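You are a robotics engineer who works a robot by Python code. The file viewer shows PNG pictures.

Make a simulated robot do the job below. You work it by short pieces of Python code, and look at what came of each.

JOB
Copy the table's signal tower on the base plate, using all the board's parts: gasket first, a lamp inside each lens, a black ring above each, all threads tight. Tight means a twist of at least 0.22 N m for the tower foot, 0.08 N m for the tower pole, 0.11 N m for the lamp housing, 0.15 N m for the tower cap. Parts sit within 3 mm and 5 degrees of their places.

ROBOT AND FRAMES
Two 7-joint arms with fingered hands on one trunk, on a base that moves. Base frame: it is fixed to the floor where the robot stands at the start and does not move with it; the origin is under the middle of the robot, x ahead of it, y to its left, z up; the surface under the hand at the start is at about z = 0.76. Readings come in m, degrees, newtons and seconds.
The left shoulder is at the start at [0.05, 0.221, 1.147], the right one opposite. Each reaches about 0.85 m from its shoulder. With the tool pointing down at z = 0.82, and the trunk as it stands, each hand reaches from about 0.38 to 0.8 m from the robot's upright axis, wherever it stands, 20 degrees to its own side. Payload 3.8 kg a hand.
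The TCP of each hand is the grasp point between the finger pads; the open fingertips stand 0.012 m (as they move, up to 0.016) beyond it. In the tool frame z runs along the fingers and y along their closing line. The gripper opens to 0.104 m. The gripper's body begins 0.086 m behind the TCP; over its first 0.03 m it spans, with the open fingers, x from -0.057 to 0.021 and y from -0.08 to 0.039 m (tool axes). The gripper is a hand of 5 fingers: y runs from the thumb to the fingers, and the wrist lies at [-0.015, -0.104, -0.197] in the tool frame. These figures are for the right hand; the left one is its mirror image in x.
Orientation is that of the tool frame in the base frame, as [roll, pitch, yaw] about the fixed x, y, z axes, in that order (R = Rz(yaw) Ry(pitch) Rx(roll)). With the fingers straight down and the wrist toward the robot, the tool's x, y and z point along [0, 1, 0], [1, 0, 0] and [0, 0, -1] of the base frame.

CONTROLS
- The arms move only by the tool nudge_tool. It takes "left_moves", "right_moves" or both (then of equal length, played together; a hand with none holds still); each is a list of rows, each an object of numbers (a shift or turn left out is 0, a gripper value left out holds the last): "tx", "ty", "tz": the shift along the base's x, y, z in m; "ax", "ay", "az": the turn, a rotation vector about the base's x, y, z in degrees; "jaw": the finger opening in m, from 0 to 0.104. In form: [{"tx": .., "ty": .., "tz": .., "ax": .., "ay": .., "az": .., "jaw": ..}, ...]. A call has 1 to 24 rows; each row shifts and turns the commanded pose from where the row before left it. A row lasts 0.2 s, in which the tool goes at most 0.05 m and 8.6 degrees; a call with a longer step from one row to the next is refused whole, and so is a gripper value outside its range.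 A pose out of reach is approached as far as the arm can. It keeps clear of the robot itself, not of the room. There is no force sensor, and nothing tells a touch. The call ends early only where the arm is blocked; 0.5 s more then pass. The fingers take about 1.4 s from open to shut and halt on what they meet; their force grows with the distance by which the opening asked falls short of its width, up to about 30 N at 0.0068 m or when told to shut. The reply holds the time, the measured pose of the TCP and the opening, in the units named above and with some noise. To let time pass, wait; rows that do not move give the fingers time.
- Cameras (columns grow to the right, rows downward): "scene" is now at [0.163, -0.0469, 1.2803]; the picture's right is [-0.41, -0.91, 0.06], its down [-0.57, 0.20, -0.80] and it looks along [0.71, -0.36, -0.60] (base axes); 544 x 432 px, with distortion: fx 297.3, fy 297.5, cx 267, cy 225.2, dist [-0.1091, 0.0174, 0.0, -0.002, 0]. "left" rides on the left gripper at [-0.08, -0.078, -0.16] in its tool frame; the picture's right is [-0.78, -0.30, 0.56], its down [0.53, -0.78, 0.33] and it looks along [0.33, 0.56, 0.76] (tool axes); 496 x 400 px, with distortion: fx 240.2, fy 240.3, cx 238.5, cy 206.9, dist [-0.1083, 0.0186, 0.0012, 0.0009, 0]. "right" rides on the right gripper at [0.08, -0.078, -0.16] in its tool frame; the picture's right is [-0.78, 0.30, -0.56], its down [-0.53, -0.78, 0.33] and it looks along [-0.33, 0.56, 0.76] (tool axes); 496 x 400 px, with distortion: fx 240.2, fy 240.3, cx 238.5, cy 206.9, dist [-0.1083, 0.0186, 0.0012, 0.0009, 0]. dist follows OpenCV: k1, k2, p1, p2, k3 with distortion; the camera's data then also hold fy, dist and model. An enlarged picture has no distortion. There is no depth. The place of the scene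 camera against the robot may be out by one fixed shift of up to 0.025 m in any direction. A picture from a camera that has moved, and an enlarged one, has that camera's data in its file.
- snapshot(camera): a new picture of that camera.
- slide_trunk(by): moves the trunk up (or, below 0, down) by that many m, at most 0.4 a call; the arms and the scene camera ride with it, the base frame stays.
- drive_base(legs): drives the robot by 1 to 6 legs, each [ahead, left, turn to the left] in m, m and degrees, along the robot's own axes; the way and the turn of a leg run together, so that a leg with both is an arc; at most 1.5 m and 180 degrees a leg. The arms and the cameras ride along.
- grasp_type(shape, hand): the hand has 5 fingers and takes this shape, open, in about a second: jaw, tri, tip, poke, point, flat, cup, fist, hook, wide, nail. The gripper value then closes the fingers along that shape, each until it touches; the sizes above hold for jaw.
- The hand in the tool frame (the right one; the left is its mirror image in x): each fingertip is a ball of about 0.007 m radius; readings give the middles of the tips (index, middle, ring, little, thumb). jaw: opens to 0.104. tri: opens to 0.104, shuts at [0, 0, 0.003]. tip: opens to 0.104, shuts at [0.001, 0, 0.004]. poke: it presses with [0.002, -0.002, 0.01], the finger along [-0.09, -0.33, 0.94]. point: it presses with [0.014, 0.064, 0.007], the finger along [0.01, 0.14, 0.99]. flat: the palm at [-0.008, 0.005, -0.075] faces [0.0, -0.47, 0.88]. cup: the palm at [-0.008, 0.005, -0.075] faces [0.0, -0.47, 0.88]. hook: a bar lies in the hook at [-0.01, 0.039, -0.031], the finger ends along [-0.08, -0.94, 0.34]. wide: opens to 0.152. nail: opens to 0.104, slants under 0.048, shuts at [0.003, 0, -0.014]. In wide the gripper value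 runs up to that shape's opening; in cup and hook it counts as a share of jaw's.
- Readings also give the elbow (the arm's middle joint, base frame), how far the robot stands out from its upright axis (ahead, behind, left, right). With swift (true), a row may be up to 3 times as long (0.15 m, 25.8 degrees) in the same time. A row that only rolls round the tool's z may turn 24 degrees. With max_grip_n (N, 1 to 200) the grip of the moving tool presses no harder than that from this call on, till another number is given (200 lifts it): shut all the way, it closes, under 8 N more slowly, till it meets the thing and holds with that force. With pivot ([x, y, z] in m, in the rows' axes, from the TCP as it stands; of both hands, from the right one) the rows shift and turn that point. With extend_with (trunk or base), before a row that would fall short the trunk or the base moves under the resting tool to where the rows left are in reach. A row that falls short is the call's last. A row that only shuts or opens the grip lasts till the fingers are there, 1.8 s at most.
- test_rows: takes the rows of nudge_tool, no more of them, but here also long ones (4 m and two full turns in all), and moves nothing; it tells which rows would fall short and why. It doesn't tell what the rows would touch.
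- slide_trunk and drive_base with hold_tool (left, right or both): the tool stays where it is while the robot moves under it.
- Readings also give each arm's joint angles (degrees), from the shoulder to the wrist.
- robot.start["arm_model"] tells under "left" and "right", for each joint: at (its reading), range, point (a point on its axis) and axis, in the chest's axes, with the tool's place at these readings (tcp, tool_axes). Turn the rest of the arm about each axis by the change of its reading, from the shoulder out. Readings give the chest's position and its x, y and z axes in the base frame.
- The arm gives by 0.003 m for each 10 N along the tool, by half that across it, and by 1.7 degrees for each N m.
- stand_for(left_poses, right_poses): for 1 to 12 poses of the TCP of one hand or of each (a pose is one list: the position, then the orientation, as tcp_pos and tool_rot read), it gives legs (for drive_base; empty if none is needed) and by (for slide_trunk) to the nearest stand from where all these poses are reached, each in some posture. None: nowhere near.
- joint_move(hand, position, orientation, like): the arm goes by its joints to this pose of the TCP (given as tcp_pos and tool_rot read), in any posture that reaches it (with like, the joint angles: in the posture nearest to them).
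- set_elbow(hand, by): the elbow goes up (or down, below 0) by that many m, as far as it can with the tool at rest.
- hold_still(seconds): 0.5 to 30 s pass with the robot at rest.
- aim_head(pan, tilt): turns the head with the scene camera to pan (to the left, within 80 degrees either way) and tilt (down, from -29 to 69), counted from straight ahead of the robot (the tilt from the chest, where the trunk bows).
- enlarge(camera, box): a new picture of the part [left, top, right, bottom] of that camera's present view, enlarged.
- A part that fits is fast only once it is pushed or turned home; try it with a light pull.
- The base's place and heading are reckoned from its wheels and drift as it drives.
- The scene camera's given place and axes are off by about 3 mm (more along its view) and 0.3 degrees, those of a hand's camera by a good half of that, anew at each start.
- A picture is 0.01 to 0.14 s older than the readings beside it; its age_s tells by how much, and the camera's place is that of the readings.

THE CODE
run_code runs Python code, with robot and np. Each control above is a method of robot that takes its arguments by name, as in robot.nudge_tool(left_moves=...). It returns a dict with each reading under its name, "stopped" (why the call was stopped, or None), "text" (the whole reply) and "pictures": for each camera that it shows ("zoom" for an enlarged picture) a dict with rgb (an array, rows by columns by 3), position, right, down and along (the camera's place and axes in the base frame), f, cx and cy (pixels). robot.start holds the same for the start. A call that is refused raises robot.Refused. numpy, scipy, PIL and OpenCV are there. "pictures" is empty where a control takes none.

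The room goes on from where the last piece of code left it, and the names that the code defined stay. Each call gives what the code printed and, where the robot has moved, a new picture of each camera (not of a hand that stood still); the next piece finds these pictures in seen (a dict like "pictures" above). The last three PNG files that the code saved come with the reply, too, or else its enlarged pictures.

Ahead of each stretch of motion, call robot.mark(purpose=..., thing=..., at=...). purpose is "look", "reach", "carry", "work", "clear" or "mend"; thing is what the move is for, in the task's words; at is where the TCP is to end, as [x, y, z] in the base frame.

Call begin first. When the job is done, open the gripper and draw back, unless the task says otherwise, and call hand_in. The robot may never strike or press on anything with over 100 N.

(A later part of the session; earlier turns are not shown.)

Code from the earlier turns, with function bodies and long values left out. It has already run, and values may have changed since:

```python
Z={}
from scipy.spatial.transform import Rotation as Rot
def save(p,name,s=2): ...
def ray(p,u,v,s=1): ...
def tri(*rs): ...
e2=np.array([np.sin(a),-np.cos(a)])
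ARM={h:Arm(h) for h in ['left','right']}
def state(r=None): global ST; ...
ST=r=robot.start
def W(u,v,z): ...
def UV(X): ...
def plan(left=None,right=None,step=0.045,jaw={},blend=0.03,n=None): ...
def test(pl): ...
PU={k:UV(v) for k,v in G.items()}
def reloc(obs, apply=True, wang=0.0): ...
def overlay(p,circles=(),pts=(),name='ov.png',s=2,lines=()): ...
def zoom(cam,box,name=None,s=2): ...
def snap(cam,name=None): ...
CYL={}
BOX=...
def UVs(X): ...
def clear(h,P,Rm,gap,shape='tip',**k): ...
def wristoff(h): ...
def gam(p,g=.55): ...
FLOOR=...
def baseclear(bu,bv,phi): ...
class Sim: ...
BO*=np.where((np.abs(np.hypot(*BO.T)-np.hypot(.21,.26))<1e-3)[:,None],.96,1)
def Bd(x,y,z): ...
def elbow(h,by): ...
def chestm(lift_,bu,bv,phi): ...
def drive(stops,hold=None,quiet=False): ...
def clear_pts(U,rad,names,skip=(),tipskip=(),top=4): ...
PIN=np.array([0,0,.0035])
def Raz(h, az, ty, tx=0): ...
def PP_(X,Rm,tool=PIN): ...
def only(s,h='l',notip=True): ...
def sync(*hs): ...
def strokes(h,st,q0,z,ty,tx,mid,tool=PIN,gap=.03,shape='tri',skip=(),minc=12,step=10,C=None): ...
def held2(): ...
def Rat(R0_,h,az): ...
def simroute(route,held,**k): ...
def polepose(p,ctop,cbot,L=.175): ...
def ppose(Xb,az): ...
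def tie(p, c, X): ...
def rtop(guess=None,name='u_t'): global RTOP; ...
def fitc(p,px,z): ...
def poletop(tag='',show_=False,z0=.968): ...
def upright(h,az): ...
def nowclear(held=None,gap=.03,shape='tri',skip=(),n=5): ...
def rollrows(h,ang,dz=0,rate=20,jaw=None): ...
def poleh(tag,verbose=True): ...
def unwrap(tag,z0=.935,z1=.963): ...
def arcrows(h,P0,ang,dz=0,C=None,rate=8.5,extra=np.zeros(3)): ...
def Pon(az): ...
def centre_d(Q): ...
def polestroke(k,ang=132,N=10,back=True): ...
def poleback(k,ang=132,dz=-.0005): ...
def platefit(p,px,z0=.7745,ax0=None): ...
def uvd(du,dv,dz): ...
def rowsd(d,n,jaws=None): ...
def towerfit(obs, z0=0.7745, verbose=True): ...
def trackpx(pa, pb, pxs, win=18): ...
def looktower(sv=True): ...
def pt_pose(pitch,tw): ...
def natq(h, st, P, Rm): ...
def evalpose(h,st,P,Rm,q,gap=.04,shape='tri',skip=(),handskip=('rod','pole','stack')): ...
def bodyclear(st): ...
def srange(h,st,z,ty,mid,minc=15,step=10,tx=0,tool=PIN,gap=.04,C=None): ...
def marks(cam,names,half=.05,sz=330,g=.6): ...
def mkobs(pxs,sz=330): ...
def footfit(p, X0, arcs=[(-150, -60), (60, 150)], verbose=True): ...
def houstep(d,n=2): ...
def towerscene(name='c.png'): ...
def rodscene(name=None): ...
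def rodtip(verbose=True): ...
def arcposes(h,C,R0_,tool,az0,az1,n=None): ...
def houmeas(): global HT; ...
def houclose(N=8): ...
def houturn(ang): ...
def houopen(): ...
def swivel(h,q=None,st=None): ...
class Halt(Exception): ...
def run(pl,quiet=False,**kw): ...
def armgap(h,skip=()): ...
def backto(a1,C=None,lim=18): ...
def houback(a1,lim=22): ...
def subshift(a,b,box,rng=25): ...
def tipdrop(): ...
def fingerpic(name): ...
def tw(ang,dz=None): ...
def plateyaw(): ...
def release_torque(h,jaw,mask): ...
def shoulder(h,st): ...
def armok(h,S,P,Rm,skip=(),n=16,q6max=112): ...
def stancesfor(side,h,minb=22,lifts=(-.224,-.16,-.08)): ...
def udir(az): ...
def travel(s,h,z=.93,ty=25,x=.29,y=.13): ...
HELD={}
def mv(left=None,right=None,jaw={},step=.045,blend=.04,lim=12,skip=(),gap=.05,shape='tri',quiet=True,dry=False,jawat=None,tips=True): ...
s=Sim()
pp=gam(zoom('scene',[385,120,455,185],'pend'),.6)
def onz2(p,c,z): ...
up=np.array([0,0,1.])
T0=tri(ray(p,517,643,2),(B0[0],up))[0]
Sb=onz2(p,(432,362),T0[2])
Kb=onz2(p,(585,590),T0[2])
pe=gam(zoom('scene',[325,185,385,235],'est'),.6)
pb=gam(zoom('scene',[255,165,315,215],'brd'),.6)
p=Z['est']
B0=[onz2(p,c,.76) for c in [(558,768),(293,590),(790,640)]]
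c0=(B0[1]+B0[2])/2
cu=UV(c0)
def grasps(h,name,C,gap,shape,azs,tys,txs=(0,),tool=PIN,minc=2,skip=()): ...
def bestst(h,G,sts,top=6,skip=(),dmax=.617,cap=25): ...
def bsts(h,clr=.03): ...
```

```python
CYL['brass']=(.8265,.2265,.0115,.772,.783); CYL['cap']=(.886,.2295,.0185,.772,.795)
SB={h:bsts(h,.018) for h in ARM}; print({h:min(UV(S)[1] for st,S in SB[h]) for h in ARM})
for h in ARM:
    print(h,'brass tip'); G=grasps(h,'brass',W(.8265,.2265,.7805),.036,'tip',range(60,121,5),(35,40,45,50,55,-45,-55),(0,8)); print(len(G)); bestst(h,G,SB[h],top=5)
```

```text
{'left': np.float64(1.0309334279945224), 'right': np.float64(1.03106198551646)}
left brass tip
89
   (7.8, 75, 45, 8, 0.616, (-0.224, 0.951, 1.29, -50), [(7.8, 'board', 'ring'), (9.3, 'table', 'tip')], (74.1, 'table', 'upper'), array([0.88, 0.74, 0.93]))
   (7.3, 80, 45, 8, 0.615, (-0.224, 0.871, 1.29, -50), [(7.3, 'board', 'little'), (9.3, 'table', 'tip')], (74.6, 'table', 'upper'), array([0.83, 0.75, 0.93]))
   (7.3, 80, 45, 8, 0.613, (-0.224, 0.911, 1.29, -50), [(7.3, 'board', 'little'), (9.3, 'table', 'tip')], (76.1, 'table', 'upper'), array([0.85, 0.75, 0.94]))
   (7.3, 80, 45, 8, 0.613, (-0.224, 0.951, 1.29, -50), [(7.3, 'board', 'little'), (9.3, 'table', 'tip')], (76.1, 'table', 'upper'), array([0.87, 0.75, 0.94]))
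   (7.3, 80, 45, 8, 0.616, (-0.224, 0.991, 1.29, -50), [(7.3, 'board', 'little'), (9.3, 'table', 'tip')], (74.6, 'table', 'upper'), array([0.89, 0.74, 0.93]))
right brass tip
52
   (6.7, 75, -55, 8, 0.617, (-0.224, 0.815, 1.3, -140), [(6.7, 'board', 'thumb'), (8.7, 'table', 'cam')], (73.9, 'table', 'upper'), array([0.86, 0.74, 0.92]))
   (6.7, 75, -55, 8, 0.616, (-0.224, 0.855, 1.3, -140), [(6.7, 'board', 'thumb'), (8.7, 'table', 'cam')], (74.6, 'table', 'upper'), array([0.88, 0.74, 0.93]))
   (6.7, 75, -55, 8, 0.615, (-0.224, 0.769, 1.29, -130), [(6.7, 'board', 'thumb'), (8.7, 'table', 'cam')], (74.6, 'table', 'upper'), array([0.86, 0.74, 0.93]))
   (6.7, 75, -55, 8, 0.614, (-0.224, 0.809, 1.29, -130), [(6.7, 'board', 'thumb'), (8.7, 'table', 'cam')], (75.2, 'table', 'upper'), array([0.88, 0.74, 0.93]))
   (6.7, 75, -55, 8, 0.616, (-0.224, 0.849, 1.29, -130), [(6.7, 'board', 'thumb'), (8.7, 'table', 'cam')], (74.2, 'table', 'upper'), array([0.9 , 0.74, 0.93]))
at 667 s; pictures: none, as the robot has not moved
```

```python
for h in ARM:
    print(h,'cap tip'); G=grasps(h,'cap',W(.886,.2295,.782),.05,'tip',range(60,121,5),(35,40,45,50,55,-45,-55),(0,6),skip=('brass',)); print(len(G)); bestst(h,G,SB[h],top=5,skip=('brass',))
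print('left brass tx0'); G=grasps('left','brass',W(.8265,.2265,.7805),.036,'tip',range(60,121,5),(44,47,50,53),(0,4)); bestst('left',G,SB['left'],top=6,dmax=.619)
```

```text
left cap tip
62
   (3.7, 75, -55, 6, 0.617, (-0.224, 0.951, 1.29, -50), [(3.7, 'cap', 'middle'), (9.9, 'board', 'thumb')], (58.5, 'hood', 'wr'), array([0.94, 0.75, 0.91]))
   (3.7, 75, -55, 6, 0.614, (-0.224, 0.991, 1.29, -50), [(3.7, 'cap', 'middle'), (9.9, 'board', 'thumb')], (58.5, 'hood', 'wr'), array([0.96, 0.75, 0.92]))
   (3.7, 75, -55, 6, 0.616, (-0.224, 0.945, 1.3, -40), [(3.7, 'cap', 'middle'), (9.9, 'board', 'thumb')], (58.5, 'hood', 'wr'), array([0.96, 0.75, 0.92]))
   (3.7, 80, -55, 6, 0.616, (-0.224, 0.911, 1.29, -50), [(3.7, 'cap', 'middle'), (9.6, 'board', 'thumb')], (72.1, 'hood', 'wr'), array([0.91, 0.75, 0.92]))
   (3.7, 80, -55, 6, 0.612, (-0.224, 0.951, 1.29, -50), [(3.7, 'cap', 'middle'), (9.6, 'board', 'thumb')], (72.1, 'hood', 'wr'), array([0.94, 0.75, 0.92]))
right cap tip
67
   (3.7, 75, -55, 6, 0.615, (-0.224, 0.895, 1.3, -140), [(3.7, 'cap', 'middle'), (8.8, 'board', 'thumb')], (61.0, 'hood', 'wr'), array([0.96, 0.75, 0.92]))
   (3.7, 75, -55, 6, 0.616, (-0.224, 0.809, 1.29, -130), [(3.7, 'cap', 'middle'), (8.8, 'board', 'thumb')], (61.0, 'hood', 'wr'), array([0.94, 0.75, 0.92]))
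   (3.7, 75, -55, 6, 0.614, (-0.224, 0.849, 1.29, -130), [(3.7, 'cap', 'middle'), (8.8, 'board', 'thumb')], (61.0, 'hood', 'wr'), array([0.96, 0.75, 0.92]))
   (3.7, 80, -55, 6, 0.616, (-0.224, 0.942, 1.305, -150), [(3.7, 'cap', 'middle'), (8.8, 'board', 'thumb')], (74.7, 'hood', 'wr'), array([0.92, 0.75, 0.93]))
   (3.7, 80, -55, 6, 0.616, (-0.224, 0.815, 1.3, -140), [(3.7, 'cap', 'middle'), (8.8, 'board', 'thumb')], (74.6, 'table', 'upper'), array([0.88, 0.75, 0.93]))
left brass tx0
   (6.5, 85, 44, 4, 0.618, (-0.224, 0.911, 1.29, -50), [(6.5, 'board', 'little'), (11.1, 'table', 'tip')], (73.9, 'table', 'upper'), array([0.84, 0.74, 0.93]))
   (6.4, 90, 44, 4, 0.618, (-0.224, 0.871, 1.29, -50), [(6.4, 'board', 'little'), (11.1, 'table', 'tip')], (73.9, 'table', 'upper'), array([0.81, 0.74, 0.93]))
   (6.4, 90, 44, 4, 0.617, (-0.224, 0.911, 1.29, -50), [(6.4, 'board', 'little'), (11.1, 'table', 'tip')], (74.2, 'table', 'upper'), array([0.83, 0.74, 0.93]))
   (6.4, 90, 44, 4, 0.619, (-0.224, 0.865, 1.3, -40), [(6.4, 'board', 'little'), (11.1, 'table', 'tip')], (73.3, 'table', 'upper'), array([0.83, 0.74, 0.92]))
   (6.3, 95, 44, 4, 0.618, (-0.224, 0.871, 1.29, -50), [(6.3, 'board', 'little'), (11.1, 'table', 'tip')], (73.6, 'table', 'upper'), array([0.8 , 0.74, 0.92]))
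   (6.3, 95, 44, 4, 0.619, (-0.224, 0.911, 1.29, -50), [(6.3, 'board', 'little'), (11.1, 'table', 'tip')], (73.0, 'table', 'upper'), array([0.83, 0.74, 0.92]))
at 667 s; pictures: none, as the robot has not moved
```

```python
for ty in (42,46,50):
    for tx in (0,6,10):
        for tool in (PIN,PIN+[0,0,.002]):
            P,Rm=PP_(W(.886,.2295,.782),Raz('right',90,ty,tx),tool); Wr=P+Rm@wristoff('right'); S=W(.886,1.031,.869)
            print(ty,tx,tool[2],'D %.3f'%np.linalg.norm(Wr-S),clear('right',P,Rm,.037,'tip',skip=('brass',),tipskip=('board','cap'),top=3))
print(ST['left_fingertips'])
```

```text
42 0 0.0035 D 0.625 [(0.8, 'cap', 'middle'), (8.5, 'board', 'little'), (14.4, 'table', 'tip')]
42 0 0.0055 D 0.624 [(2.4, 'cap', 'middle'), (9.9, 'board', 'little'), (15.9, 'table', 'tip')]
42 6 0.0035 D 0.615 [(0.6, 'cap', 'middle'), (10.5, 'board', 'little'), (11.7, 'table', 'tip')]
42 6 0.0055 D 0.614 [(2.2, 'cap', 'middle'), (12.1, 'board', 'little'), (13.1, 'table', 'tip')]
42 10 0.0035 D 0.609 [(0.4, 'cap', 'middle'), (9.9, 'table', 'tip'), (10.8, 'board', 'thumb')]
42 10 0.0055 D 0.608 [(2.1, 'cap', 'middle'), (11.3, 'table', 'tip'), (12.2, 'board', 'thumb')]
46 0 0.0035 D 0.616 [(1.6, 'cap', 'middle'), (4.1, 'board', 'little'), (14.3, 'table', 'tip')]
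46 0 0.0055 D 0.615 [(3.0, 'cap', 'middle'), (5.5, 'board', 'little'), (15.7, 'table', 'tip')]
46 6 0.0035 D 0.608 [(1.2, 'cap', 'middle'), (6.5, 'board', 'little'), (11.6, 'table', 'tip')]
46 6 0.0055 D 0.607 [(2.7, 'cap', 'middle'), (7.9, 'board', 'little'), (13.0, 'table', 'tip')]
46 10 0.0035 D 0.603 [(1.1, 'cap', 'middle'), (7.2, 'board', 'little'), (9.8, 'table', 'tip')]
46 10 0.0055 D 0.602 [(2.6, 'cap', 'middle'), (8.8, 'board', 'little'), (11.2, 'table', 'tip')]
50 0 0.0035 D 0.608 [(-0.2, 'board', 'little'), (2.4, 'cap', 'middle'), (11.7, 'table', 'little')]
50 0 0.0055 D 0.607 [(1.4, 'board', 'little'), (3.8, 'cap', 'middle'), (13.0, 'table', 'little')]
50 6 0.0035 D 0.601 [(2.1, 'cap', 'middle'), (2.2, 'board', 'little'), (11.6, 'table', 'tip')]
50 6 0.0055 D 0.600 [(3.5, 'cap', 'middle'), (3.6, 'board', 'little'), (12.9, 'table', 'tip')]
50 10 0.0035 D 0.597 [(1.9, 'cap', 'middle'), (3.3, 'board', 'little'), (9.8, 'table', 'tip')]
50 10 0.0055 D 0.596 [(3.4, 'cap', 'middle'), (4.8, 'board', 'little'), (11.1, 'table', 'tip')]
[[-0.0077, 0.0275, 0.004], [0.0096, 0.0278, 0.0043], [0.0251, -0.0068, -0.0541], [0.0362, -0.0074, -0.0611], [0.0002, -0.0288, 0.0029]]
at 667 s; pictures: none, as the robot has not moved
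```

```python
route=[(-.425,.31,58),(-.365,.52,90),(-.35,1.15,90),(.05,1.47,0),(.86,1.42,-48)]
m=simroute(route,{})
if m>25:
    robot.mark(purpose='reach',thing='brass disc',at=W(.8265,.2265,.781).round(3).tolist())
    drive(route); state(robot.aim_head(pan=42,tilt=38)); p=snap('scene'); Z['h0']=p
    PU['tc3']=np.array([1.495,.94,.76]); PU['estop']=np.array([.654,.489,.859]); PU['stick']=np.array([1.2895,.888,.851]); PU['rodtip']=np.array([.234,.186,1.189])
    overlay(p,pts=[W(*PU[k]) for k in ('tcorner','tcorner2','fcorner','tc3','estop','stick','rodtip','brass','cap','ring1','blue','red')],name='a.png')
```

```text
(-0.425, 0.31, 58) [(38.7, 'model', 'l', 'index'), (54.2, 'cab', '', 'base'), (74.1, 'turn', 'l', 'index')]
(-0.365, 0.52, 90) [(37.8, 'model', 'l', 'elbow'), (51.7, 'cab', '', 'base'), (62.0, 'bench', '', 'base')]
(-0.35, 1.15, 90) [(49.9, 'model', 'l', 'elbow'), (59.3, 'cab', '', 'base'), (62.7, 'bench', '', 'base')]
(0.05, 1.47, 0) [(91.5, 'bench', '', 'base'), (146.5, 'benchtop', 'r', 'elbow'), (154.0, 'turn', 'l', 'elbow')]
(0.86, 1.42, -48) [(148.0, 'cab', '', 'base'), (199.7, 'panel', 'l', 'middle'), (220.3, 'table', 'l', 'tip')]
stance [  0.2     0.826   1.422 -48.196] t 683.9 None
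at 685 s; pictures: scene, right, left, a.png
```

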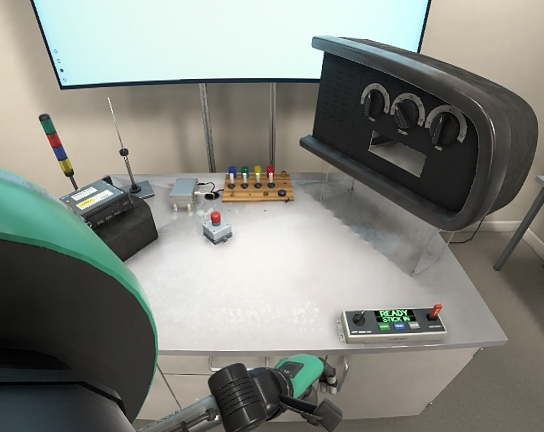

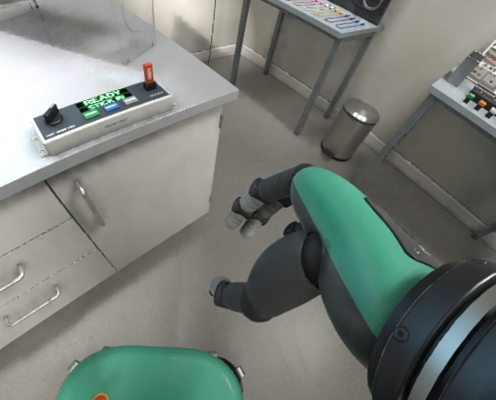

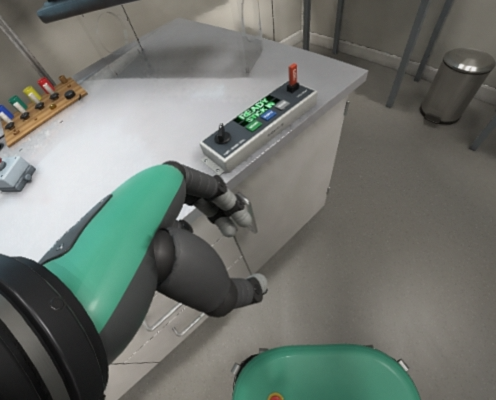

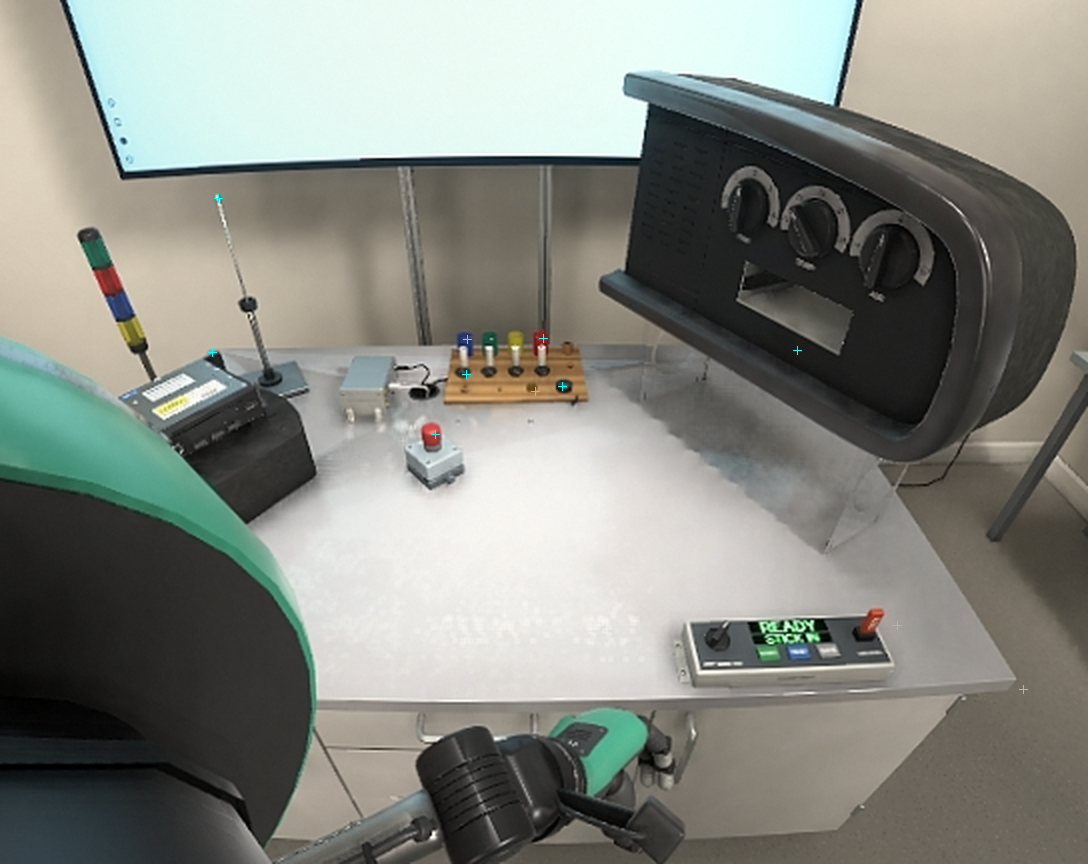

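```python
reloc([('h0',431,430,'estop'),('h0',219,196,'rodtip'),('h0',531,386,'brass'),('h0',464,335,'blue'),('h0',1016,679,'tc3')])
marks('scene',['tc3','estop','rodtip','brass','ring1','ring4'],half=.08)
sync(); pr=gam(zoom('right',[0,130,260,340],'cr'),.6); save(pr,'b.png'); pl_=gam(zoom('left',[100,230,440,400],'cl'),.6); save(pl_,'c.png')
```

```text
base uv [0.8257 1.4222] -> [0.83   1.4374] dang 0.12 res mm [3.4 2.3 2.2 2.1 3.7]
at 685 s; pictures: b.png, cl.png, c.png
```

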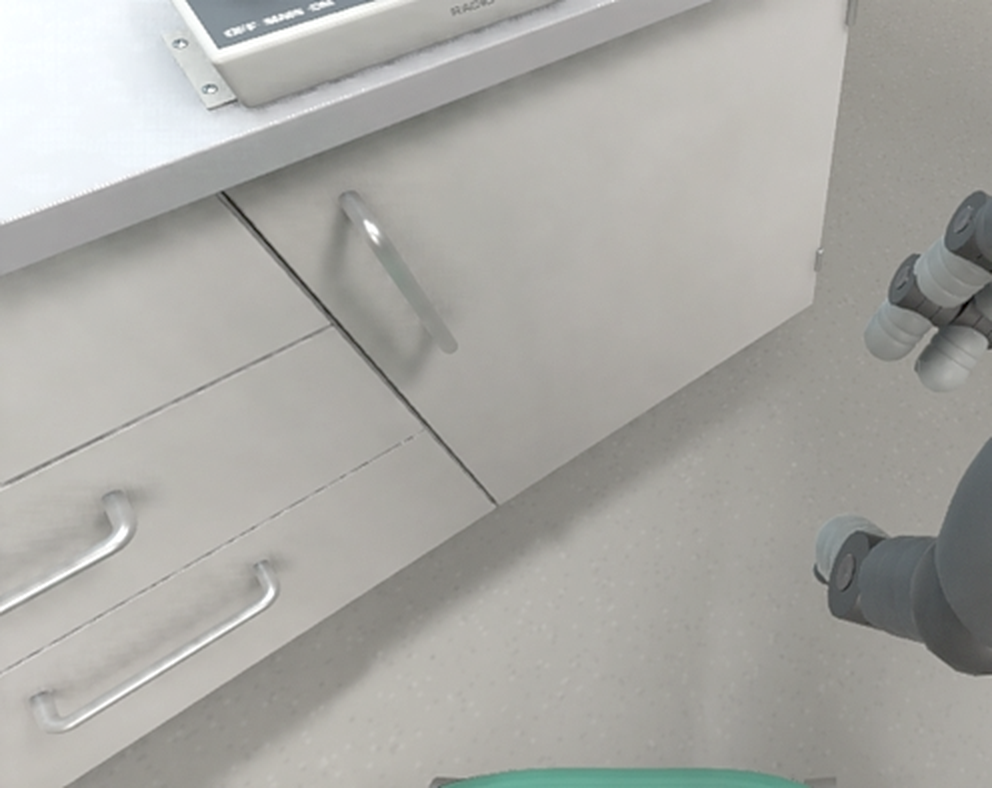

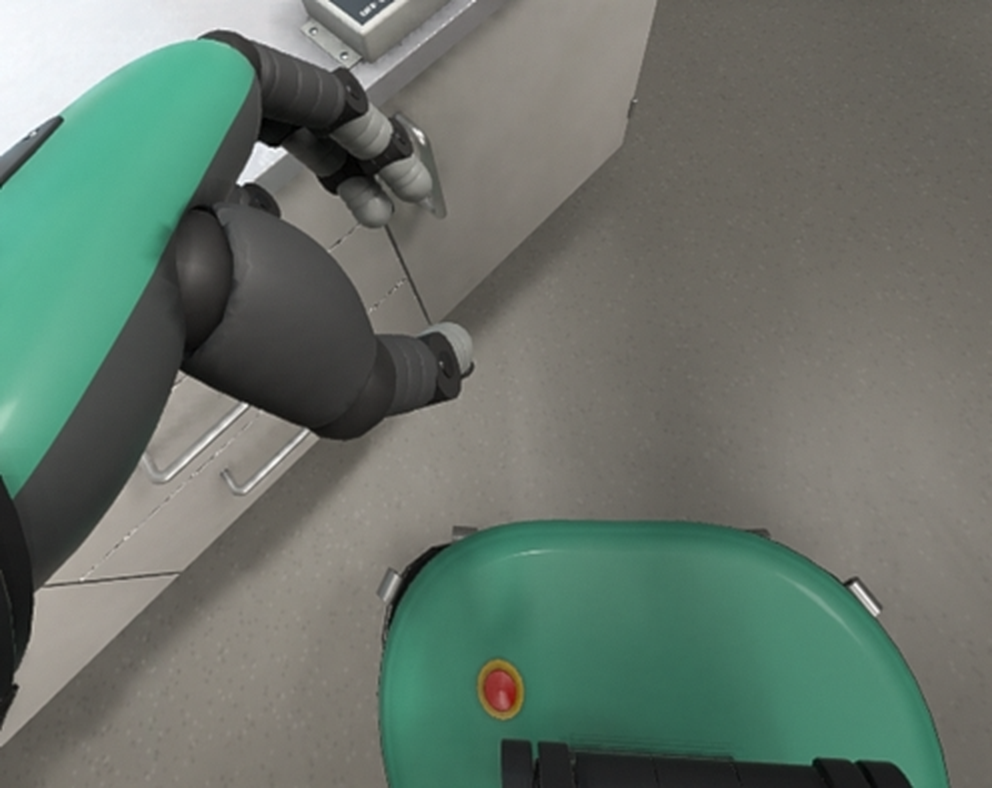

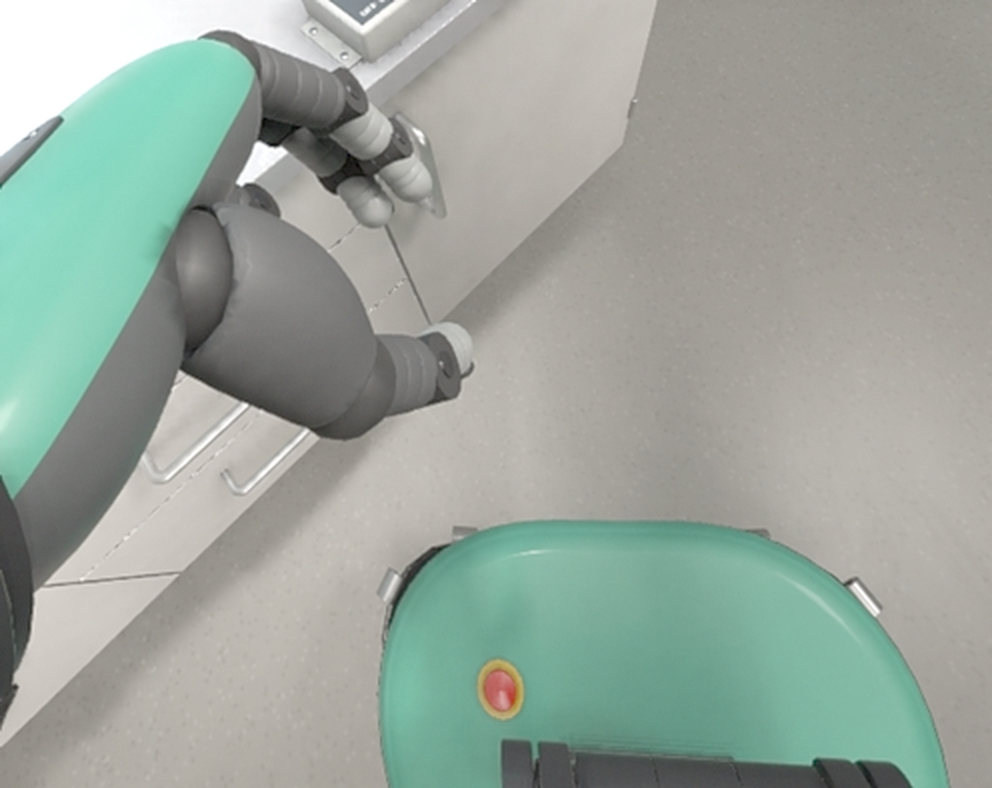

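```python
for nm,a,b in [('handle root',(40,695),(226,472)),('handle bar',(58,728),(241,491)),('far bottom',(813,305),(622,145)),('junction',(428,428),(408,279)),('door handle low',(450,348),(438,214)),('tab screw',(209,89),(344,56))]:
    X,e=tri(ray(Z['cr'],*a,2),ray(Z['cl'],*b,2)); print(nm,UV(X),e)
pl2=gam(zoom('left',[190,310,450,400],'cl2'),.6); pr2=gam(zoom('right',[20,310,280,400],'cr2'),.6)
overlay(pl2,pts=[Bd(x,y,.2) for x,y in BO if x>0],name='b.png'); overlay(pr2,pts=[Bd(x,y,.2) for x,y in BO if x>0],name='c.png')
marks('scene',['tc3','estop','rodtip','brass','ring1','ring4'],half=.08)
```

```text
handle root [0.6736 0.9146 0.2827] [0.4, 0.4]
handle bar [0.6747 0.9453 0.2779] [0.7, 0.7]
far bottom [1.4937 0.9115 0.0848] [1.3, 1.3]
junction [1.0036 0.9119 0.338 ] [2.0, 2.0]
door handle low [1.0579 0.9387 0.4855] [0.7, 0.7]
tab screw [1.0319 0.9083 0.7603] [0.2, 0.2]
at 685 s; pictures: b.png, c.png, a.png
```

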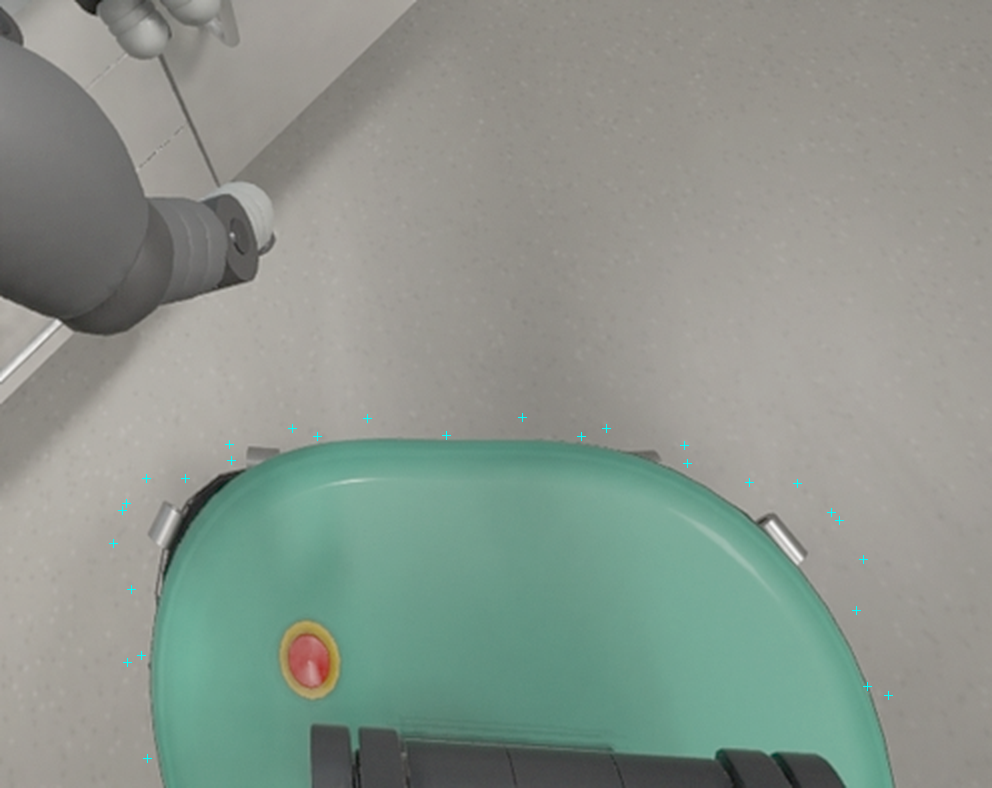

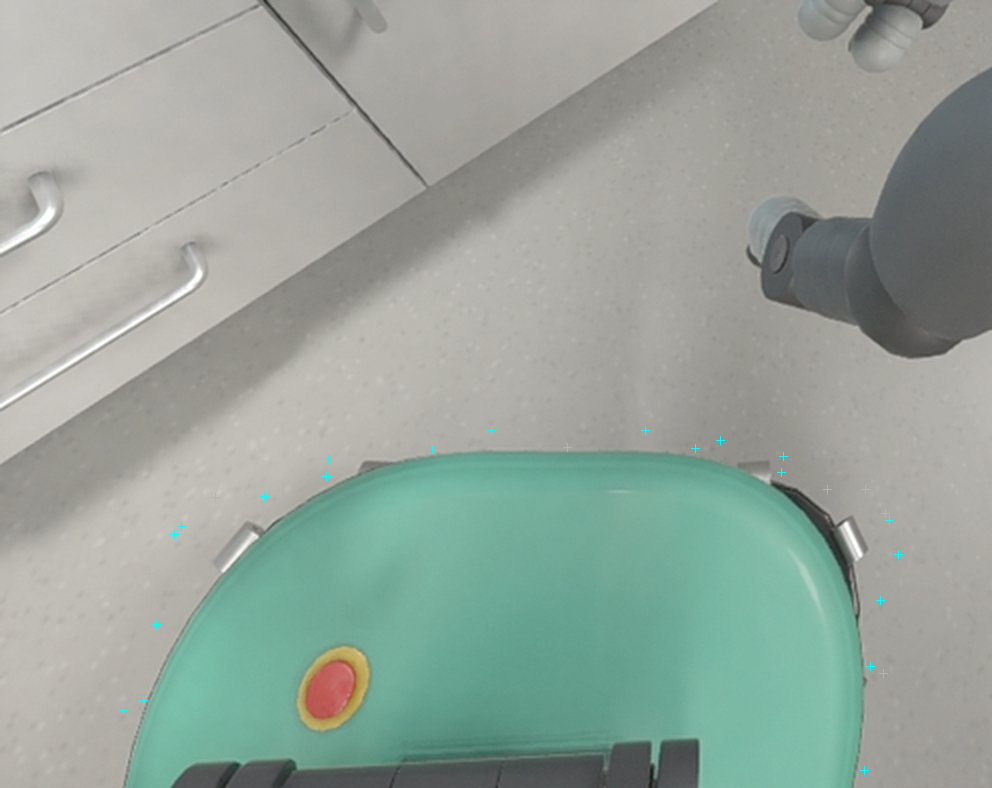

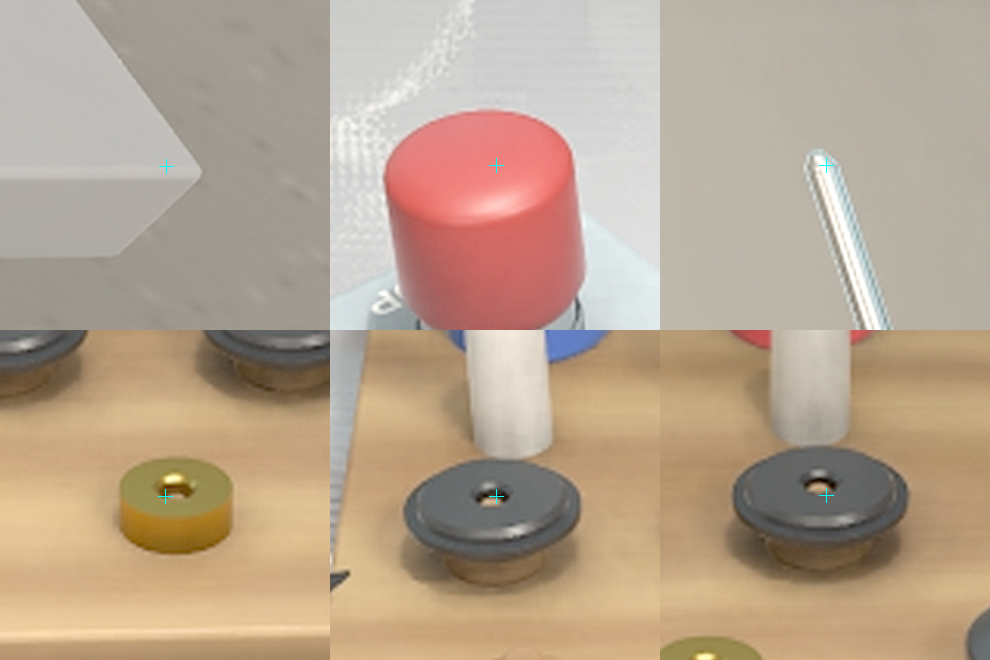

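```python
PU['brass']=np.array([.8265,.2265,.783]); PU['ring1']=np.array([.672,.166,.7885]); PU['ring4']=np.array([.853,.165,.7885]); PU['tc3']=np.array([1.502,.94,.76])
obs=mkobs([(200,173),(479,163),(819,155),(176,487),(491,494),(820,483)]); reloc(obs)
def body(X):
    b=ST['robot x, y, heading']; return np.r_[Rot.from_euler('z',-b[2],degrees=True).apply([X[0]-b[0],X[1]-b[1],0])[:2],X[2]].round(3)
for nm,a,b in [('bracket L',(238,547),(166,523)),('bracket R',(851,537),(786,538)),('front br L',(374,466),(263,455)),('front br R',(755,470),(645,455)),('button',(333,688),(310,660))]:
    X,e=tri(ray(Z['cr2'],*a,2),ray(Z['cl2'],*b,2)); print(nm,body(X),e)
for z in (.1,.2):
    print(z,[body(onz2(Z['cl2'],c,z))[:2].tolist() for c in [(446,440),(330,443),(240,470),(200,490),(152,540),(160,590),(150,680)]])
    print(z,[body(onz2(Z['cr2'],c,z))[:2].tolist() for c in [(560,452),(440,455),(360,470),(300,503),(245,523),(215,570),(160,660)]])
for nm,a,b in [('handle bar',(58,728),(241,491)),('far bottom',(813,305),(622,145)),('junction',(428,428),(408,279))]:
    X,e=tri(ray(Z['cr'],*a,2),ray(Z['cl'],*b,2)); print(nm,UV(X),e)
o,d=ray(Z['cr'],275,590,2); Xh=W(0,.945,0); t=((Xh-o)[:2]@e2)/(d[:2]@e2); print('handle right end',UV(o+d*t))
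```

```text
base uv [0.83   1.4374] -> [0.8333 1.4367] dang -0.12 res mm [0.7 1.8 1.7 2.7 1.6 0.6]
bracket L [0.163 0.277 0.15 ] [0.0, 0.0]
bracket R [ 0.16  -0.28   0.162] [0.4, 0.4]
front br L [0.222 0.176 0.167] [1.4, 1.4]
front br R [ 0.22  -0.182  0.161] [2.1, 2.1]
button [0.079 0.138 0.251] [0.2, 0.2]
0.1 [[0.235, -0.01], [0.232, 0.11], [0.207, 0.207], [0.189, 0.25], [0.145, 0.301], [0.104, 0.292], [0.035, 0.301]]
0.1 [[0.235, 0.018], [0.233, 0.136], [0.221, 0.208], [0.194, 0.254], [0.179, 0.298], [0.143, 0.31], [0.08, 0.33]]
0.2 [[0.233, 0.001], [0.23, 0.108], [0.208, 0.196], [0.192, 0.235], [0.152, 0.281], [0.115, 0.273], [0.053, 0.281]]
0.2 [[0.233, 0.005], [0.231, 0.112], [0.22, 0.177], [0.196, 0.219], [0.182, 0.258], [0.15, 0.269], [0.093, 0.287]]
handle bar [0.6769 0.9449 0.2779] [0.7, 0.7]
far bottom [1.4959 0.9094 0.0848] [1.3, 1.3]
junction [1.0058 0.9109 0.338 ] [2.0, 2.0]
handle right end [0.8379 0.945  0.2851]
at 685 s; pictures: none, as the robot has not moved
```

```python
BO_old=BO.copy()
half=[(.237,0),(.236,.07),(.235,.13),(.229,.19),(.212,.22),(.196,.247),(.182,.277),(.157,.294),(.10,.293),(.04,.29),(-.01,.27),(-.06,.25),(-.12,.21),(-.19,.18),(-.25,.14),(-.29,.10),(-.37,.07),(-.38,0)]
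BO=np.array(half+[(x,-y) for x,y in half]); BO=np.vstack([BO,(BO[:-1]+BO[1:])[np.r_[0:17,18:35]]/2])
FLOOR['cab']=((.02,1.498),(.022,.912)); FLOOR['handle']=((.67,.845),(.9,.935))   # bar is above the base's rim; 15 mm of it may overhang
SB={h:bsts(h,.02) for h in ARM}
for h in ARM: print(h,sorted([(UV(S)[1].round(3),UV(S)[0].round(2),st) for st,S in SB[h]])[:6])
G=grasps('left','brass',W(.8265,.2265,.7805),.036,'tip',range(70,106,5),(35,38,41,44),(0,4)); bestst('left',G,SB['left'],top=8,dmax=.612,cap=10)
G=grasps('right','cap',W(.886,.2295,.782),.05,'tip',range(70,106,5),(35,38,41,44),(0,4),tool=PIN+[0,0,.001],skip=('brass',),minc=-2); o=bestst('right',G,SB['right'],top=8,dmax=.612,cap=0,skip=('brass',))
```

```text
left [(np.float64(1.441), np.float64(0.76), (-0.224, 0.979, 1.285, -160)), (np.float64(1.441), np.float64(0.8), (-0.224, 1.019, 1.285, -160)), (np.float64(1.441), np.float64(0.84), (-0.224, 1.059, 1.285, -160))]
right [(np.float64(1.025), np.float64(0.76), (-0.224, 0.828, 1.285, -160)), (np.float64(1.025), np.float64(0.8), (-0.224, 0.868, 1.285, -160)), (np.float64(1.025), np.float64(0.84), (-0.224, 0.908, 1.285, -160)), (np.float64(1.025), np.float64(0.88), (-0.224, 0.948, 1.285, -160)), (np.float64(1.025), np.float64(0.92), (-0.224, 0.988, 1.285, -160)), (np.float64(1.042), np.float64(0.88), (-0.224, 0.659, 1.195, -90))]
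   (0, 80, 44, 4, 0.611, (-0.224, 0.988, 1.285, -160), [(1.7, 'cap', 'middle'), (8.5, 'board', 'little')], (64.9, 'hood', 'wr'), array([0.96, 0.74, 0.93]))
   (0, 85, 44, 4, 0.609, (-0.224, 0.948, 1.285, -160), [(1.7, 'cap', 'middle'), (8.6, 'board', 'little')], (78.0, 'table', 'upper'), array([0.89, 0.74, 0.95]))
   (0, 85, 44, 4, 0.609, (-0.224, 0.988, 1.285, -160), [(1.7, 'cap', 'middle'), (8.6, 'board', 'little')], (78.1, 'table', 'upper'), array([0.91, 0.74, 0.95]))
   (0, 90, 44, 4, 0.61, (-0.224, 0.908, 1.285, -160), [(1.7, 'cap', 'middle'), (8.7, 'board', 'little')], (77.7, 'table', 'upper'), array([0.86, 0.74, 0.95]))
   (0, 90, 44, 4, 0.608, (-0.224, 0.948, 1.285, -160), [(1.7, 'cap', 'middle'), (8.7, 'board', 'little')], (78.6, 'table', 'upper'), array([0.88, 0.74, 0.95]))
   (0, 90, 44, 4, 0.609, (-0.224, 0.988, 1.285, -160), [(1.7, 'cap', 'middle'), (8.7, 'board', 'little')], (78.2, 'table', 'upper'), array([0.91, 0.74, 0.95]))
   (0, 95, 44, 4, 0.609, (-0.224, 0.908, 1.285, -160), [(1.7, 'cap', 'middle'), (8.9, 'board', 'little')], (78.0, 'table', 'upper'), array([0.85, 0.74, 0.95]))
   (0, 95, 44, 4, 0.609, (-0.224, 0.948, 1.285, -160), [(1.7, 'cap', 'middle'), (8.9, 'board', 'little')], (78.3, 'table', 'upper'), array([0.88, 0.74, 0.95]))
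at 685 s; pictures: none, as the robot has not moved
```

```python
for st in [(-.224,.93,1.265,-55),(-.224,.93,1.27,-50),(-.224,.97,1.25,-60),(-.224,.9,1.28,-40),(-.2,.93,1.265,-55),(-.224,.79,1.265,-125),(-.224,.84,1.255,-130),(-.224,.86,1.265,-140)]:
    Pc,Rc=chestm(*st); X=Pc+np.array([[.0305,0,.21],[0,0,-.08],[0,0,-.2],[.08,.222,0],[.08,-.222,0]])@Rc.T
    print(st,baseclear(*st[1:]),clear_pts(UVs(X),np.array([.145,.15,.14,.095,.095]),['head','chest','waist','shl','shr'],top=3),UV(shoulder('left' if st[3]>-90 else 'right',st)),UV(X[3]))
print(ARM['left'].p[:2])
```

```text
(-0.224, 0.93, 1.265, -55) (22.0, 'handle', 'base') [(1.9, 'table', 'shl'), (89.2, 'panel', 'shl'), (135.0, 'dash', 'head')] [0.8363 1.0131 0.8689] [0.8554 0.9845 0.848 ]
(-0.224, 0.93, 1.27, -50) (17.5, 'handle', 'base') [(1.7, 'table', 'shl'), (65.8, 'panel', 'shl'), (139.0, 'dash', 'head')] [0.8586 1.0109 0.8689] [0.8802 0.984  0.848 ]
(-0.224, 0.97, 1.25, -60) (18.9, 'handle', 'base') [(-1.0, 'table', 'shl'), (72.1, 'panel', 'shl'), (100.7, 'dash', 'head')] [0.8547 1.0073 0.8689] [0.8713 0.977  0.848 ]
(-0.224, 0.9, 1.28, -40) (17.4, 'handle', 'base') [(4.2, 'table', 'shl'), (49.1, 'panel', 'shl'), (173.1, 'dash', 'head')] [0.8747 1.0125 0.8689] [0.9006 0.9897 0.848 ]
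(-0.2, 0.93, 1.265, -55) (22.0, 'handle', 'base') [(36.4, 'table', 'shl'), (104.8, 'panel', 'shl'), (154.8, 'dash', 'head')] [0.83   1.0221 0.9013] [0.8497 0.9927 0.8821]
(-0.224, 0.79, 1.265, -125) (29.7, 'handle', 'base') [(1.9, 'table', 'shr'), (80.5, 'panel', 'shr'), (85.1, 'turn', 'head')] [0.8835 1.0133 0.8689] [0.5009 1.2391 0.848 ]
(-0.224, 0.84, 1.255, -130) (20.6, 'handle', 'base') [(-3.5, 'table', 'shr'), (52.4, 'panel', 'shr'), (109.0, 'turn', 'head')] [0.9112 0.9961 0.8689] [0.5497 1.2544 0.848 ]
(-0.224, 0.86, 1.265, -140) (20.5, 'handle', 'base') [(-1.8, 'table', 'shr'), (82.8, 'panel', 'shr'), (130.1, 'turn', 'head')] [0.8852 0.9976 0.8689] [0.574  1.3148 0.848 ]
[[0.0397 0.1522 0.0002]
 [0.0397 0.2212 0.0002]]
at 685 s; pictures: none, as the robot has not moved
```

```python
def bodyclear(st):
    Pc,Rc=chestm(*st); X=Pc+np.array([[.0305,0,.21],[0,0,-.08],[0,0,-.2],[.04,.222,0],[.04,-.222,0]])@Rc.T
    return min(clear_pts(UVs(X),np.array([.145,.15,.14,.095,.095]),['head','chest','waist','shl','shr'],top=1)[0],baseclear(*st[1:]))
SB={h:bsts(h,.02) for h in ARM}
for h in ARM: print(h,[(float(UV(S)[1].round(3)),st) for st,S in sorted(SB[h],key=lambda o:UV(o[1])[1])[:8]])
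G=grasps('left','brass',W(.8265,.2265,.7805),.036,'tip',range(70,106,5),(32,35,38,41,44),(0,4)); bestst('left',G,SB['left'],top=6,dmax=.612,cap=8)
G=grasps('right','cap',W(.886,.2295,.782),.05,'tip',range(70,106,5),(32,35,38,41,44),(0,4),tool=PIN+[0,0,.001],skip=('brass',),minc=-2); o=bestst('right',G,SB['right'],top=6,dmax=.612,cap=0,skip=('brass',))
```

```text
left [(1.002, (-0.224, 0.898, 1.27, -30)), (1.005, (-0.224, 0.852, 1.265, -20)), (1.012, (-0.224, 0.875, 1.255, -60)), (1.012, (-0.224, 0.915, 1.255, -60)), (1.012, (-0.224, 1.035, 1.255, -60)), (1.012, (-0.224, 0.955, 1.255, -60)), (1.012, (-0.224, 0.995, 1.255, -60)), (1.016, (-0.224, 0.831, 1.275, -50))]
right [(0.991, (-0.224, 0.849, 1.25, -130)), (0.998, (-0.224, 0.855, 1.265, -140)), (0.998, (-0.224, 0.895, 1.265, -140)), (1.002, (-0.224, 0.902, 1.27, -150)), (1.002, (-0.224, 0.942, 1.27, -150)), (1.025, (-0.224, 0.828, 1.285, -160)), (1.025, (-0.224, 0.868, 1.285, -160)), (1.025, (-0.224, 0.908, 1.285, -160))]
   (8, 70, 38, 4, 0.612, (-0.224, 0.898, 1.27, -30), [(9.8, 'cap', 'tip'), (11.1, 'table', 'tip')], (75.6, 'table', 'upper'), array([0.9 , 0.72, 0.95]))
   (8, 75, 38, 4, 0.608, (-0.224, 0.898, 1.27, -30), [(11.1, 'cap', 'tip'), (11.1, 'table', 'tip')], (77.3, 'table', 'upper'), array([0.9 , 0.72, 0.96]))
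   (8, 75, 38, 4, 0.611, (-0.224, 0.852, 1.265, -20), [(11.1, 'cap', 'tip'), (11.1, 'table', 'tip')], (76.0, 'table', 'upper'), array([0.9 , 0.72, 0.95]))
   (8, 80, 38, 4, 0.606, (-0.224, 0.898, 1.27, -30), [(11.1, 'table', 'tip'), (12.1, 'brass', 'middle')], (78.1, 'table', 'upper'), array([0.89, 0.73, 0.96]))
   (8, 80, 38, 4, 0.609, (-0.224, 0.852, 1.265, -20), [(11.1, 'table', 'tip'), (12.1, 'brass', 'middle')], (76.9, 'table', 'upper'), array([0.89, 0.73, 0.96]))
   (8, 85, 38, 4, 0.611, (-0.224, 0.955, 1.255, -60), [(11.1, 'table', 'tip'), (12.1, 'brass', 'middle')], (76.4, 'table', 'upper'), array([0.84, 0.73, 0.95]))
   (0, 70, 32, 4, 0.61, (-0.224, 0.849, 1.25, -130), [(1.2, 'cap', 'middle'), (13.0, 'table', 'tip')], (21.5, 'hood', 'wr'), array([0.99, 0.71, 0.9 ]))
   (0, 75, 32, 4, 0.612, (-0.224, 0.895, 1.265, -140), [(1.2, 'cap', 'middle'), (13.0, 'table', 'tip')], (35.0, 'hood', 'wr'), array([0.98, 0.71, 0.9 ]))
   (0, 75, 32, 4, 0.605, (-0.224, 0.849, 1.25, -130), [(1.2, 'cap', 'middle'), (13.0, 'table', 'tip')], (35.0, 'hood', 'wr'), array([1.  , 0.71, 0.9 ]))
   (0, 80, 32, 0, 0.61, (-0.224, 0.849, 1.25, -130), [(1.1, 'cap', 'middle'), (15.3, 'table', 'tip')], (44.5, 'hood', 'wr'), array([0.98, 0.71, 0.9 ]))
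   (0, 80, 32, 4, 0.61, (-0.224, 0.855, 1.265, -140), [(1.2, 'cap', 'middle'), (13.0, 'table', 'tip')], (48.5, 'hood', 'wr'), array([0.96, 0.72, 0.9 ]))
   (0, 80, 32, 4, 0.608, (-0.224, 0.895, 1.265, -140), [(1.2, 'cap', 'middle'), (13.0, 'table', 'tip')], (48.5, 'hood', 'wr'), array([0.98, 0.71, 0.9 ]))
at 685 s; pictures: none, as the robot has not moved
```

```python
Cb=W(.8265,.2265,.7805); Rb=Raz('left',82,39,0)
s=Sim(gap=.04,shape='tip'); s.drive('d',.925,1.265,-40); s.rep(4)
wl=[(W(.93,.80,.92),Raz('left',120,30)),(W(.85,.53,.88),Raz('left',88,36))]; wr=[(s.B(.33,-.27,.82),Raz('right',s.st[3]+180-30,25))]
s.arms('out',left=wl,right=wr); s.rep(5)
s.trunk('dn',-.224,hold=('left',)); s.rep(6); print(UV(s.pose('right')[0]))
s.skip=('brass',); s.arms('pre',left=[PP_(Cb+[0,0,.05]+udir(82)*.03,Rb),PP_(Cb+[0,0,.02],Rb),PP_(Cb,Rb)]); only(s).rep(6); print(swivel('left',s.q['left'],s.st))
```

```text
err 0.0000 [(9.2, 'self', 'l', '', 'd'), (9.4, 'self', 'r', '', 'd'), (10.3, 'handle', '', 'base', 'd'), (106.0, 'panel', 'l', 'tip', 'd')]
   left [-41.  18. -13. 136.  -4. -49.  52.] el uv [0.61 1.13 1.12] body [-0.15  0.31]
   right [-42.  12.  -9. 136.  -0. -48.  42.] el uv [0.98 1.58 1.12] body [-0.16 -0.28]
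  err 0.0002 [(0.2, 'self', 'l', '', 'out'), (10.3, 'handle', '', 'base', 'out'), (15.3, 'self', 'r', '', 'out'), (98.3, 'panel', 'l', 'tip', 'out'), (109.6, 'table', 'l', 'tip', 'out')]
   left [  3.  10.  35.  80. -24. -47.  93.] el uv [0.78 1.01 1.07] body [0.05 0.29]
   right [-30.  38.  -5. 104.  35. -24.  32.] el uv [1.12 1.62 1.14] body [-0.08 -0.4 ]
  err 0.0002 [(-90.1, 'table', 'l', 'elbow', 'dn'), (10.3, 'handle', '', 'base', 'dn'), (58.4, 'panel', 'l', 'shoulder', 'dn'), (60.8, 'self', 'l', '', 'dn'), (117.7, 'estop', 'l', 'ring', 'dn'), (128.0, 'table', '', 'chest', 'dn')]
   left [   9.   63.   74.  124.   38. -115.   90.] el uv [0.7  0.81 0.76] body [0.12 0.49]
   right [-38.  36.  12. 128.  32. -15.  33.] el uv [1.14 1.6  0.76] body [-0.06 -0.4 ]
[1.3513 1.2597 0.396 ]
  err 0.0002 [(-59.3, 'table', 'l', 'elbow', 'pre'), (10.3, 'handle', '', 'base', 'pre'), (20.3, 'fped', 'l', 'middle', 'pre'), (58.4, 'panel', 'l', 'shoulder', 'pre'), (89.4, 'estop', 'l', 'little', 'pre'), (93.6, 'estopb', 'l', 'palm', 'pre')]
   left [-23. 108.  42.  39.  72. -49. 100.] el uv [0.8  0.72 0.92] body [0.25 0.49]
   right [-38.  36.  12. 128.  32. -15.  33.] el uv [1.14 1.6  0.76] body [-0.06 -0.4 ]
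(105.9, 0.075)
at 685 s; pictures: none, as the robot has not moved
```

```python
def setsw(s,h,target):
    Pc,Rc=chestm(*s.st); A_=ARM[h]; q=s.q[h]; p0,r0=A_.fk(q)
    for i in range(400):
        e=(target-swivel(h,q,s.st)[0]+180)%360-180
        if abs(e)<2: break
        p,r_,PP,AA=A_.fk(q,True); J=np.vstack([np.cross(AA,p-PP).T,AA.T]); nv=np.linalg.svd(J)[2][-1]; g=(swivel(h,q+nv*2,s.st)[0]-swivel(h,q,s.st)[0]+180)%360-180
        q2,er=A_.ik(p0,r0,q+nv*np.sign(g*e)*2,margin=0)
        if er>1e-3: break
        q=q2; s.q[h]=q
        if i%6==0: s.check()
    return s
for sw in (60,80,100):
    s=Sim(gap=.04,shape='tip'); s.st[1:]=[.925,1.265,-40]
    wl=[(W(.93,.80,.92),Raz('left',120,30)),(W(.845,.41,.88),Raz('left',86,37))]
    s.arms('out',left=wl,right=wr); z0=UV((lambda Pc,Rc:Pc+Rc@ARM['left'].fk(s.q['left'],True)[2][3])(*chestm(*s.st)))[2]; print(swivel('left',s.q['left'],s.st),z0)
    setsw(s,'left',sw); only(s).rep(2)
    s.trunk('dn',-.224,hold=('left',)); only(s).rep(4); print(swivel('left',s.q['left'],s.st))
    s.skip=('brass',); s.arms('pre',left=[PP_(Cb+[0,0,.05]+udir(82)*.03,Rb),PP_(Cb+[0,0,.02],Rb),PP_(Cb,Rb)]); only(s).rep(4); print(swivel('left',s.q['left'],s.st)); print()
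```

```text
(5.9, 0.061) 1.149554149525862
  err 0.0002 [(1.4, 'self', 'l', '', 'out'), (10.3, 'handle', '', 'base', 'out')]
   left [ 29.  43. -20.  34.  -2. -37. 127.] el uv [0.77 0.86 1.17] body [0.14 0.41]
   right [-30.  38.  -5. 104.  35. -24.  32.] el uv [1.12 1.62 1.14] body [-0.08 -0.4 ]
  err 0.0002 [(-4.1, 'table', 'l', 'elbow', 'dn'), (10.3, 'handle', '', 'base', 'dn'), (58.4, 'panel', 'l', 'shoulder', 'dn'), (87.2, 'turn', 'l', 'elbow', 'dn')]
   left [  1.  76.  69.  98.  39. -96.  94.] el uv [0.7  0.78 0.82] body [0.14 0.51]
   right [-38.  36.  12. 128.  32. -15.  33.] el uv [1.14 1.6  0.76] body [-0.06 -0.4 ]
(54.5, 0.214)
  err 0.0001 [(2.4, 'table', 'l', 'elbow', 'pre'), (10.3, 'handle', '', 'base', 'pre'), (20.3, 'fped', 'l', 'middle', 'pre'), (58.4, 'panel', 'l', 'shoulder', 'pre')]
   left [-27. 107.  50.  39.  68. -51.  99.] el uv [0.8  0.72 0.91] body [0.25 0.49]
   right [-38.  36.  12. 128.  32. -15.  33.] el uv [1.14 1.6  0.76] body [-0.06 -0.4 ]
(101.2, 0.075)

(5.9, 0.061) 1.149554149525862
  err 0.0002 [(1.4, 'self', 'l', '', 'out'), (10.3, 'handle', '', 'base', 'out')]
   left [ 33.  48. -42.  34.  10. -36. 136.] el uv [0.76 0.85 1.19] body [0.14 0.43]
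   right [-30.  38.  -5. 104.  35. -24.  32.] el uv [1.12 1.62 1.14] body [-0.08 -0.4 ]
  err 0.0002 [(10.3, 'handle', '', 'base', 'dn'), (26.3, 'table', 'l', 'shoulder', 'dn'), (58.4, 'panel', 'l', 'shoulder', 'dn'), (105.7, 'estopb', 'l', 'little', 'dn')]
   left [ 54. 137. -38.  98.  86. -50. 118.] el uv [0.72 0.87 1.06] body [0.09 0.43]
   right [-38.  36.  12. 128.  32. -15.  33.] el uv [1.14 1.6  0.76] body [-0.06 -0.4 ]
(128.4, 0.214)
  err 0.0002 [(10.3, 'handle', '', 'base', 'pre'), (20.2, 'fped', 'l', 'middle', 'pre'), (58.4, 'panel', 'l', 'shoulder', 'pre'), (104.3, 'dash', 'l', 'cam', 'pre')]
   left [-12. 117.   6.  39.  98. -41. 101.] el uv [0.82 0.73 0.95] body [0.27 0.48]
   right [-38.  36.  12. 128.  32. -15.  33.] el uv [1.14 1.6  0.76] body [-0.06 -0.4 ]
(134.0, 0.075)

(5.9, 0.061) 1.149554149525862
  err 0.0002 [(1.4, 'self', 'l', '', 'out'), (10.3, 'handle', '', 'base', 'out')]
   left [ 41.  52. -67.  34.  22. -35. 145.] el uv [0.76 0.84 1.21] body [0.15 0.43]
   right [-30.  38.  -5. 104.  35. -24.  32.] el uv [1.12 1.62 1.14] body [-0.08 -0.4 ]
  err 0.0002 [(10.3, 'handle', '', 'base', 'dn'), (26.3, 'table', 'l', 'shoulder', 'dn'), (58.4, 'panel', 'l', 'shoulder', 'dn'), (105.6, 'estopb', 'l', 'little', 'dn')]
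   left [ 70. 124. -37.  98.  73. -65. 114.] el uv [0.68 0.85 1.  ] body [0.08 0.47]
   right [-38.  36.  12. 128.  32. -15.  33.] el uv [1.14 1.6  0.76] body [-0.06 -0.4 ]
(107.2, 0.214)
  err 0.0001 [(10.3, 'handle', '', 'base', 'pre'), (20.3, 'fped', 'l', 'middle', 'pre'), (58.4, 'panel', 'l', 'shoulder', 'pre'), (104.4, 'dash', 'l', 'cam', 'pre')]
   left [-15. 113.  20.  39.  86. -44. 101.] el uv [0.81 0.73 0.94] body [0.26 0.49]
   right [-38.  36.  12. 128.  32. -15.  33.] el uv [1.14 1.6  0.76] body [-0.06 -0.4 ]
(121.6, 0.076)
at 685 s; pictures: none, as the robot has not moved
```

```python
robot.mark(purpose='reach',thing='brass disc',at=Cb.round(3).tolist())
drive([(.925,1.267,-40)])
p=snap('scene'); Z['h0']=p; marks('scene',['estop','brass','ring1','ring4','rodtip','tc3'],half=.08)
pl2=gam(zoom('left',[100,230,440,400],'cl'),.6); save(pl2,'b.png')
```

```text
stance [  0.2     0.924   1.271 -39.698] t 687.0 None
at 687 s; pictures: scene, right, left, a.png, cl.png, b.png
```

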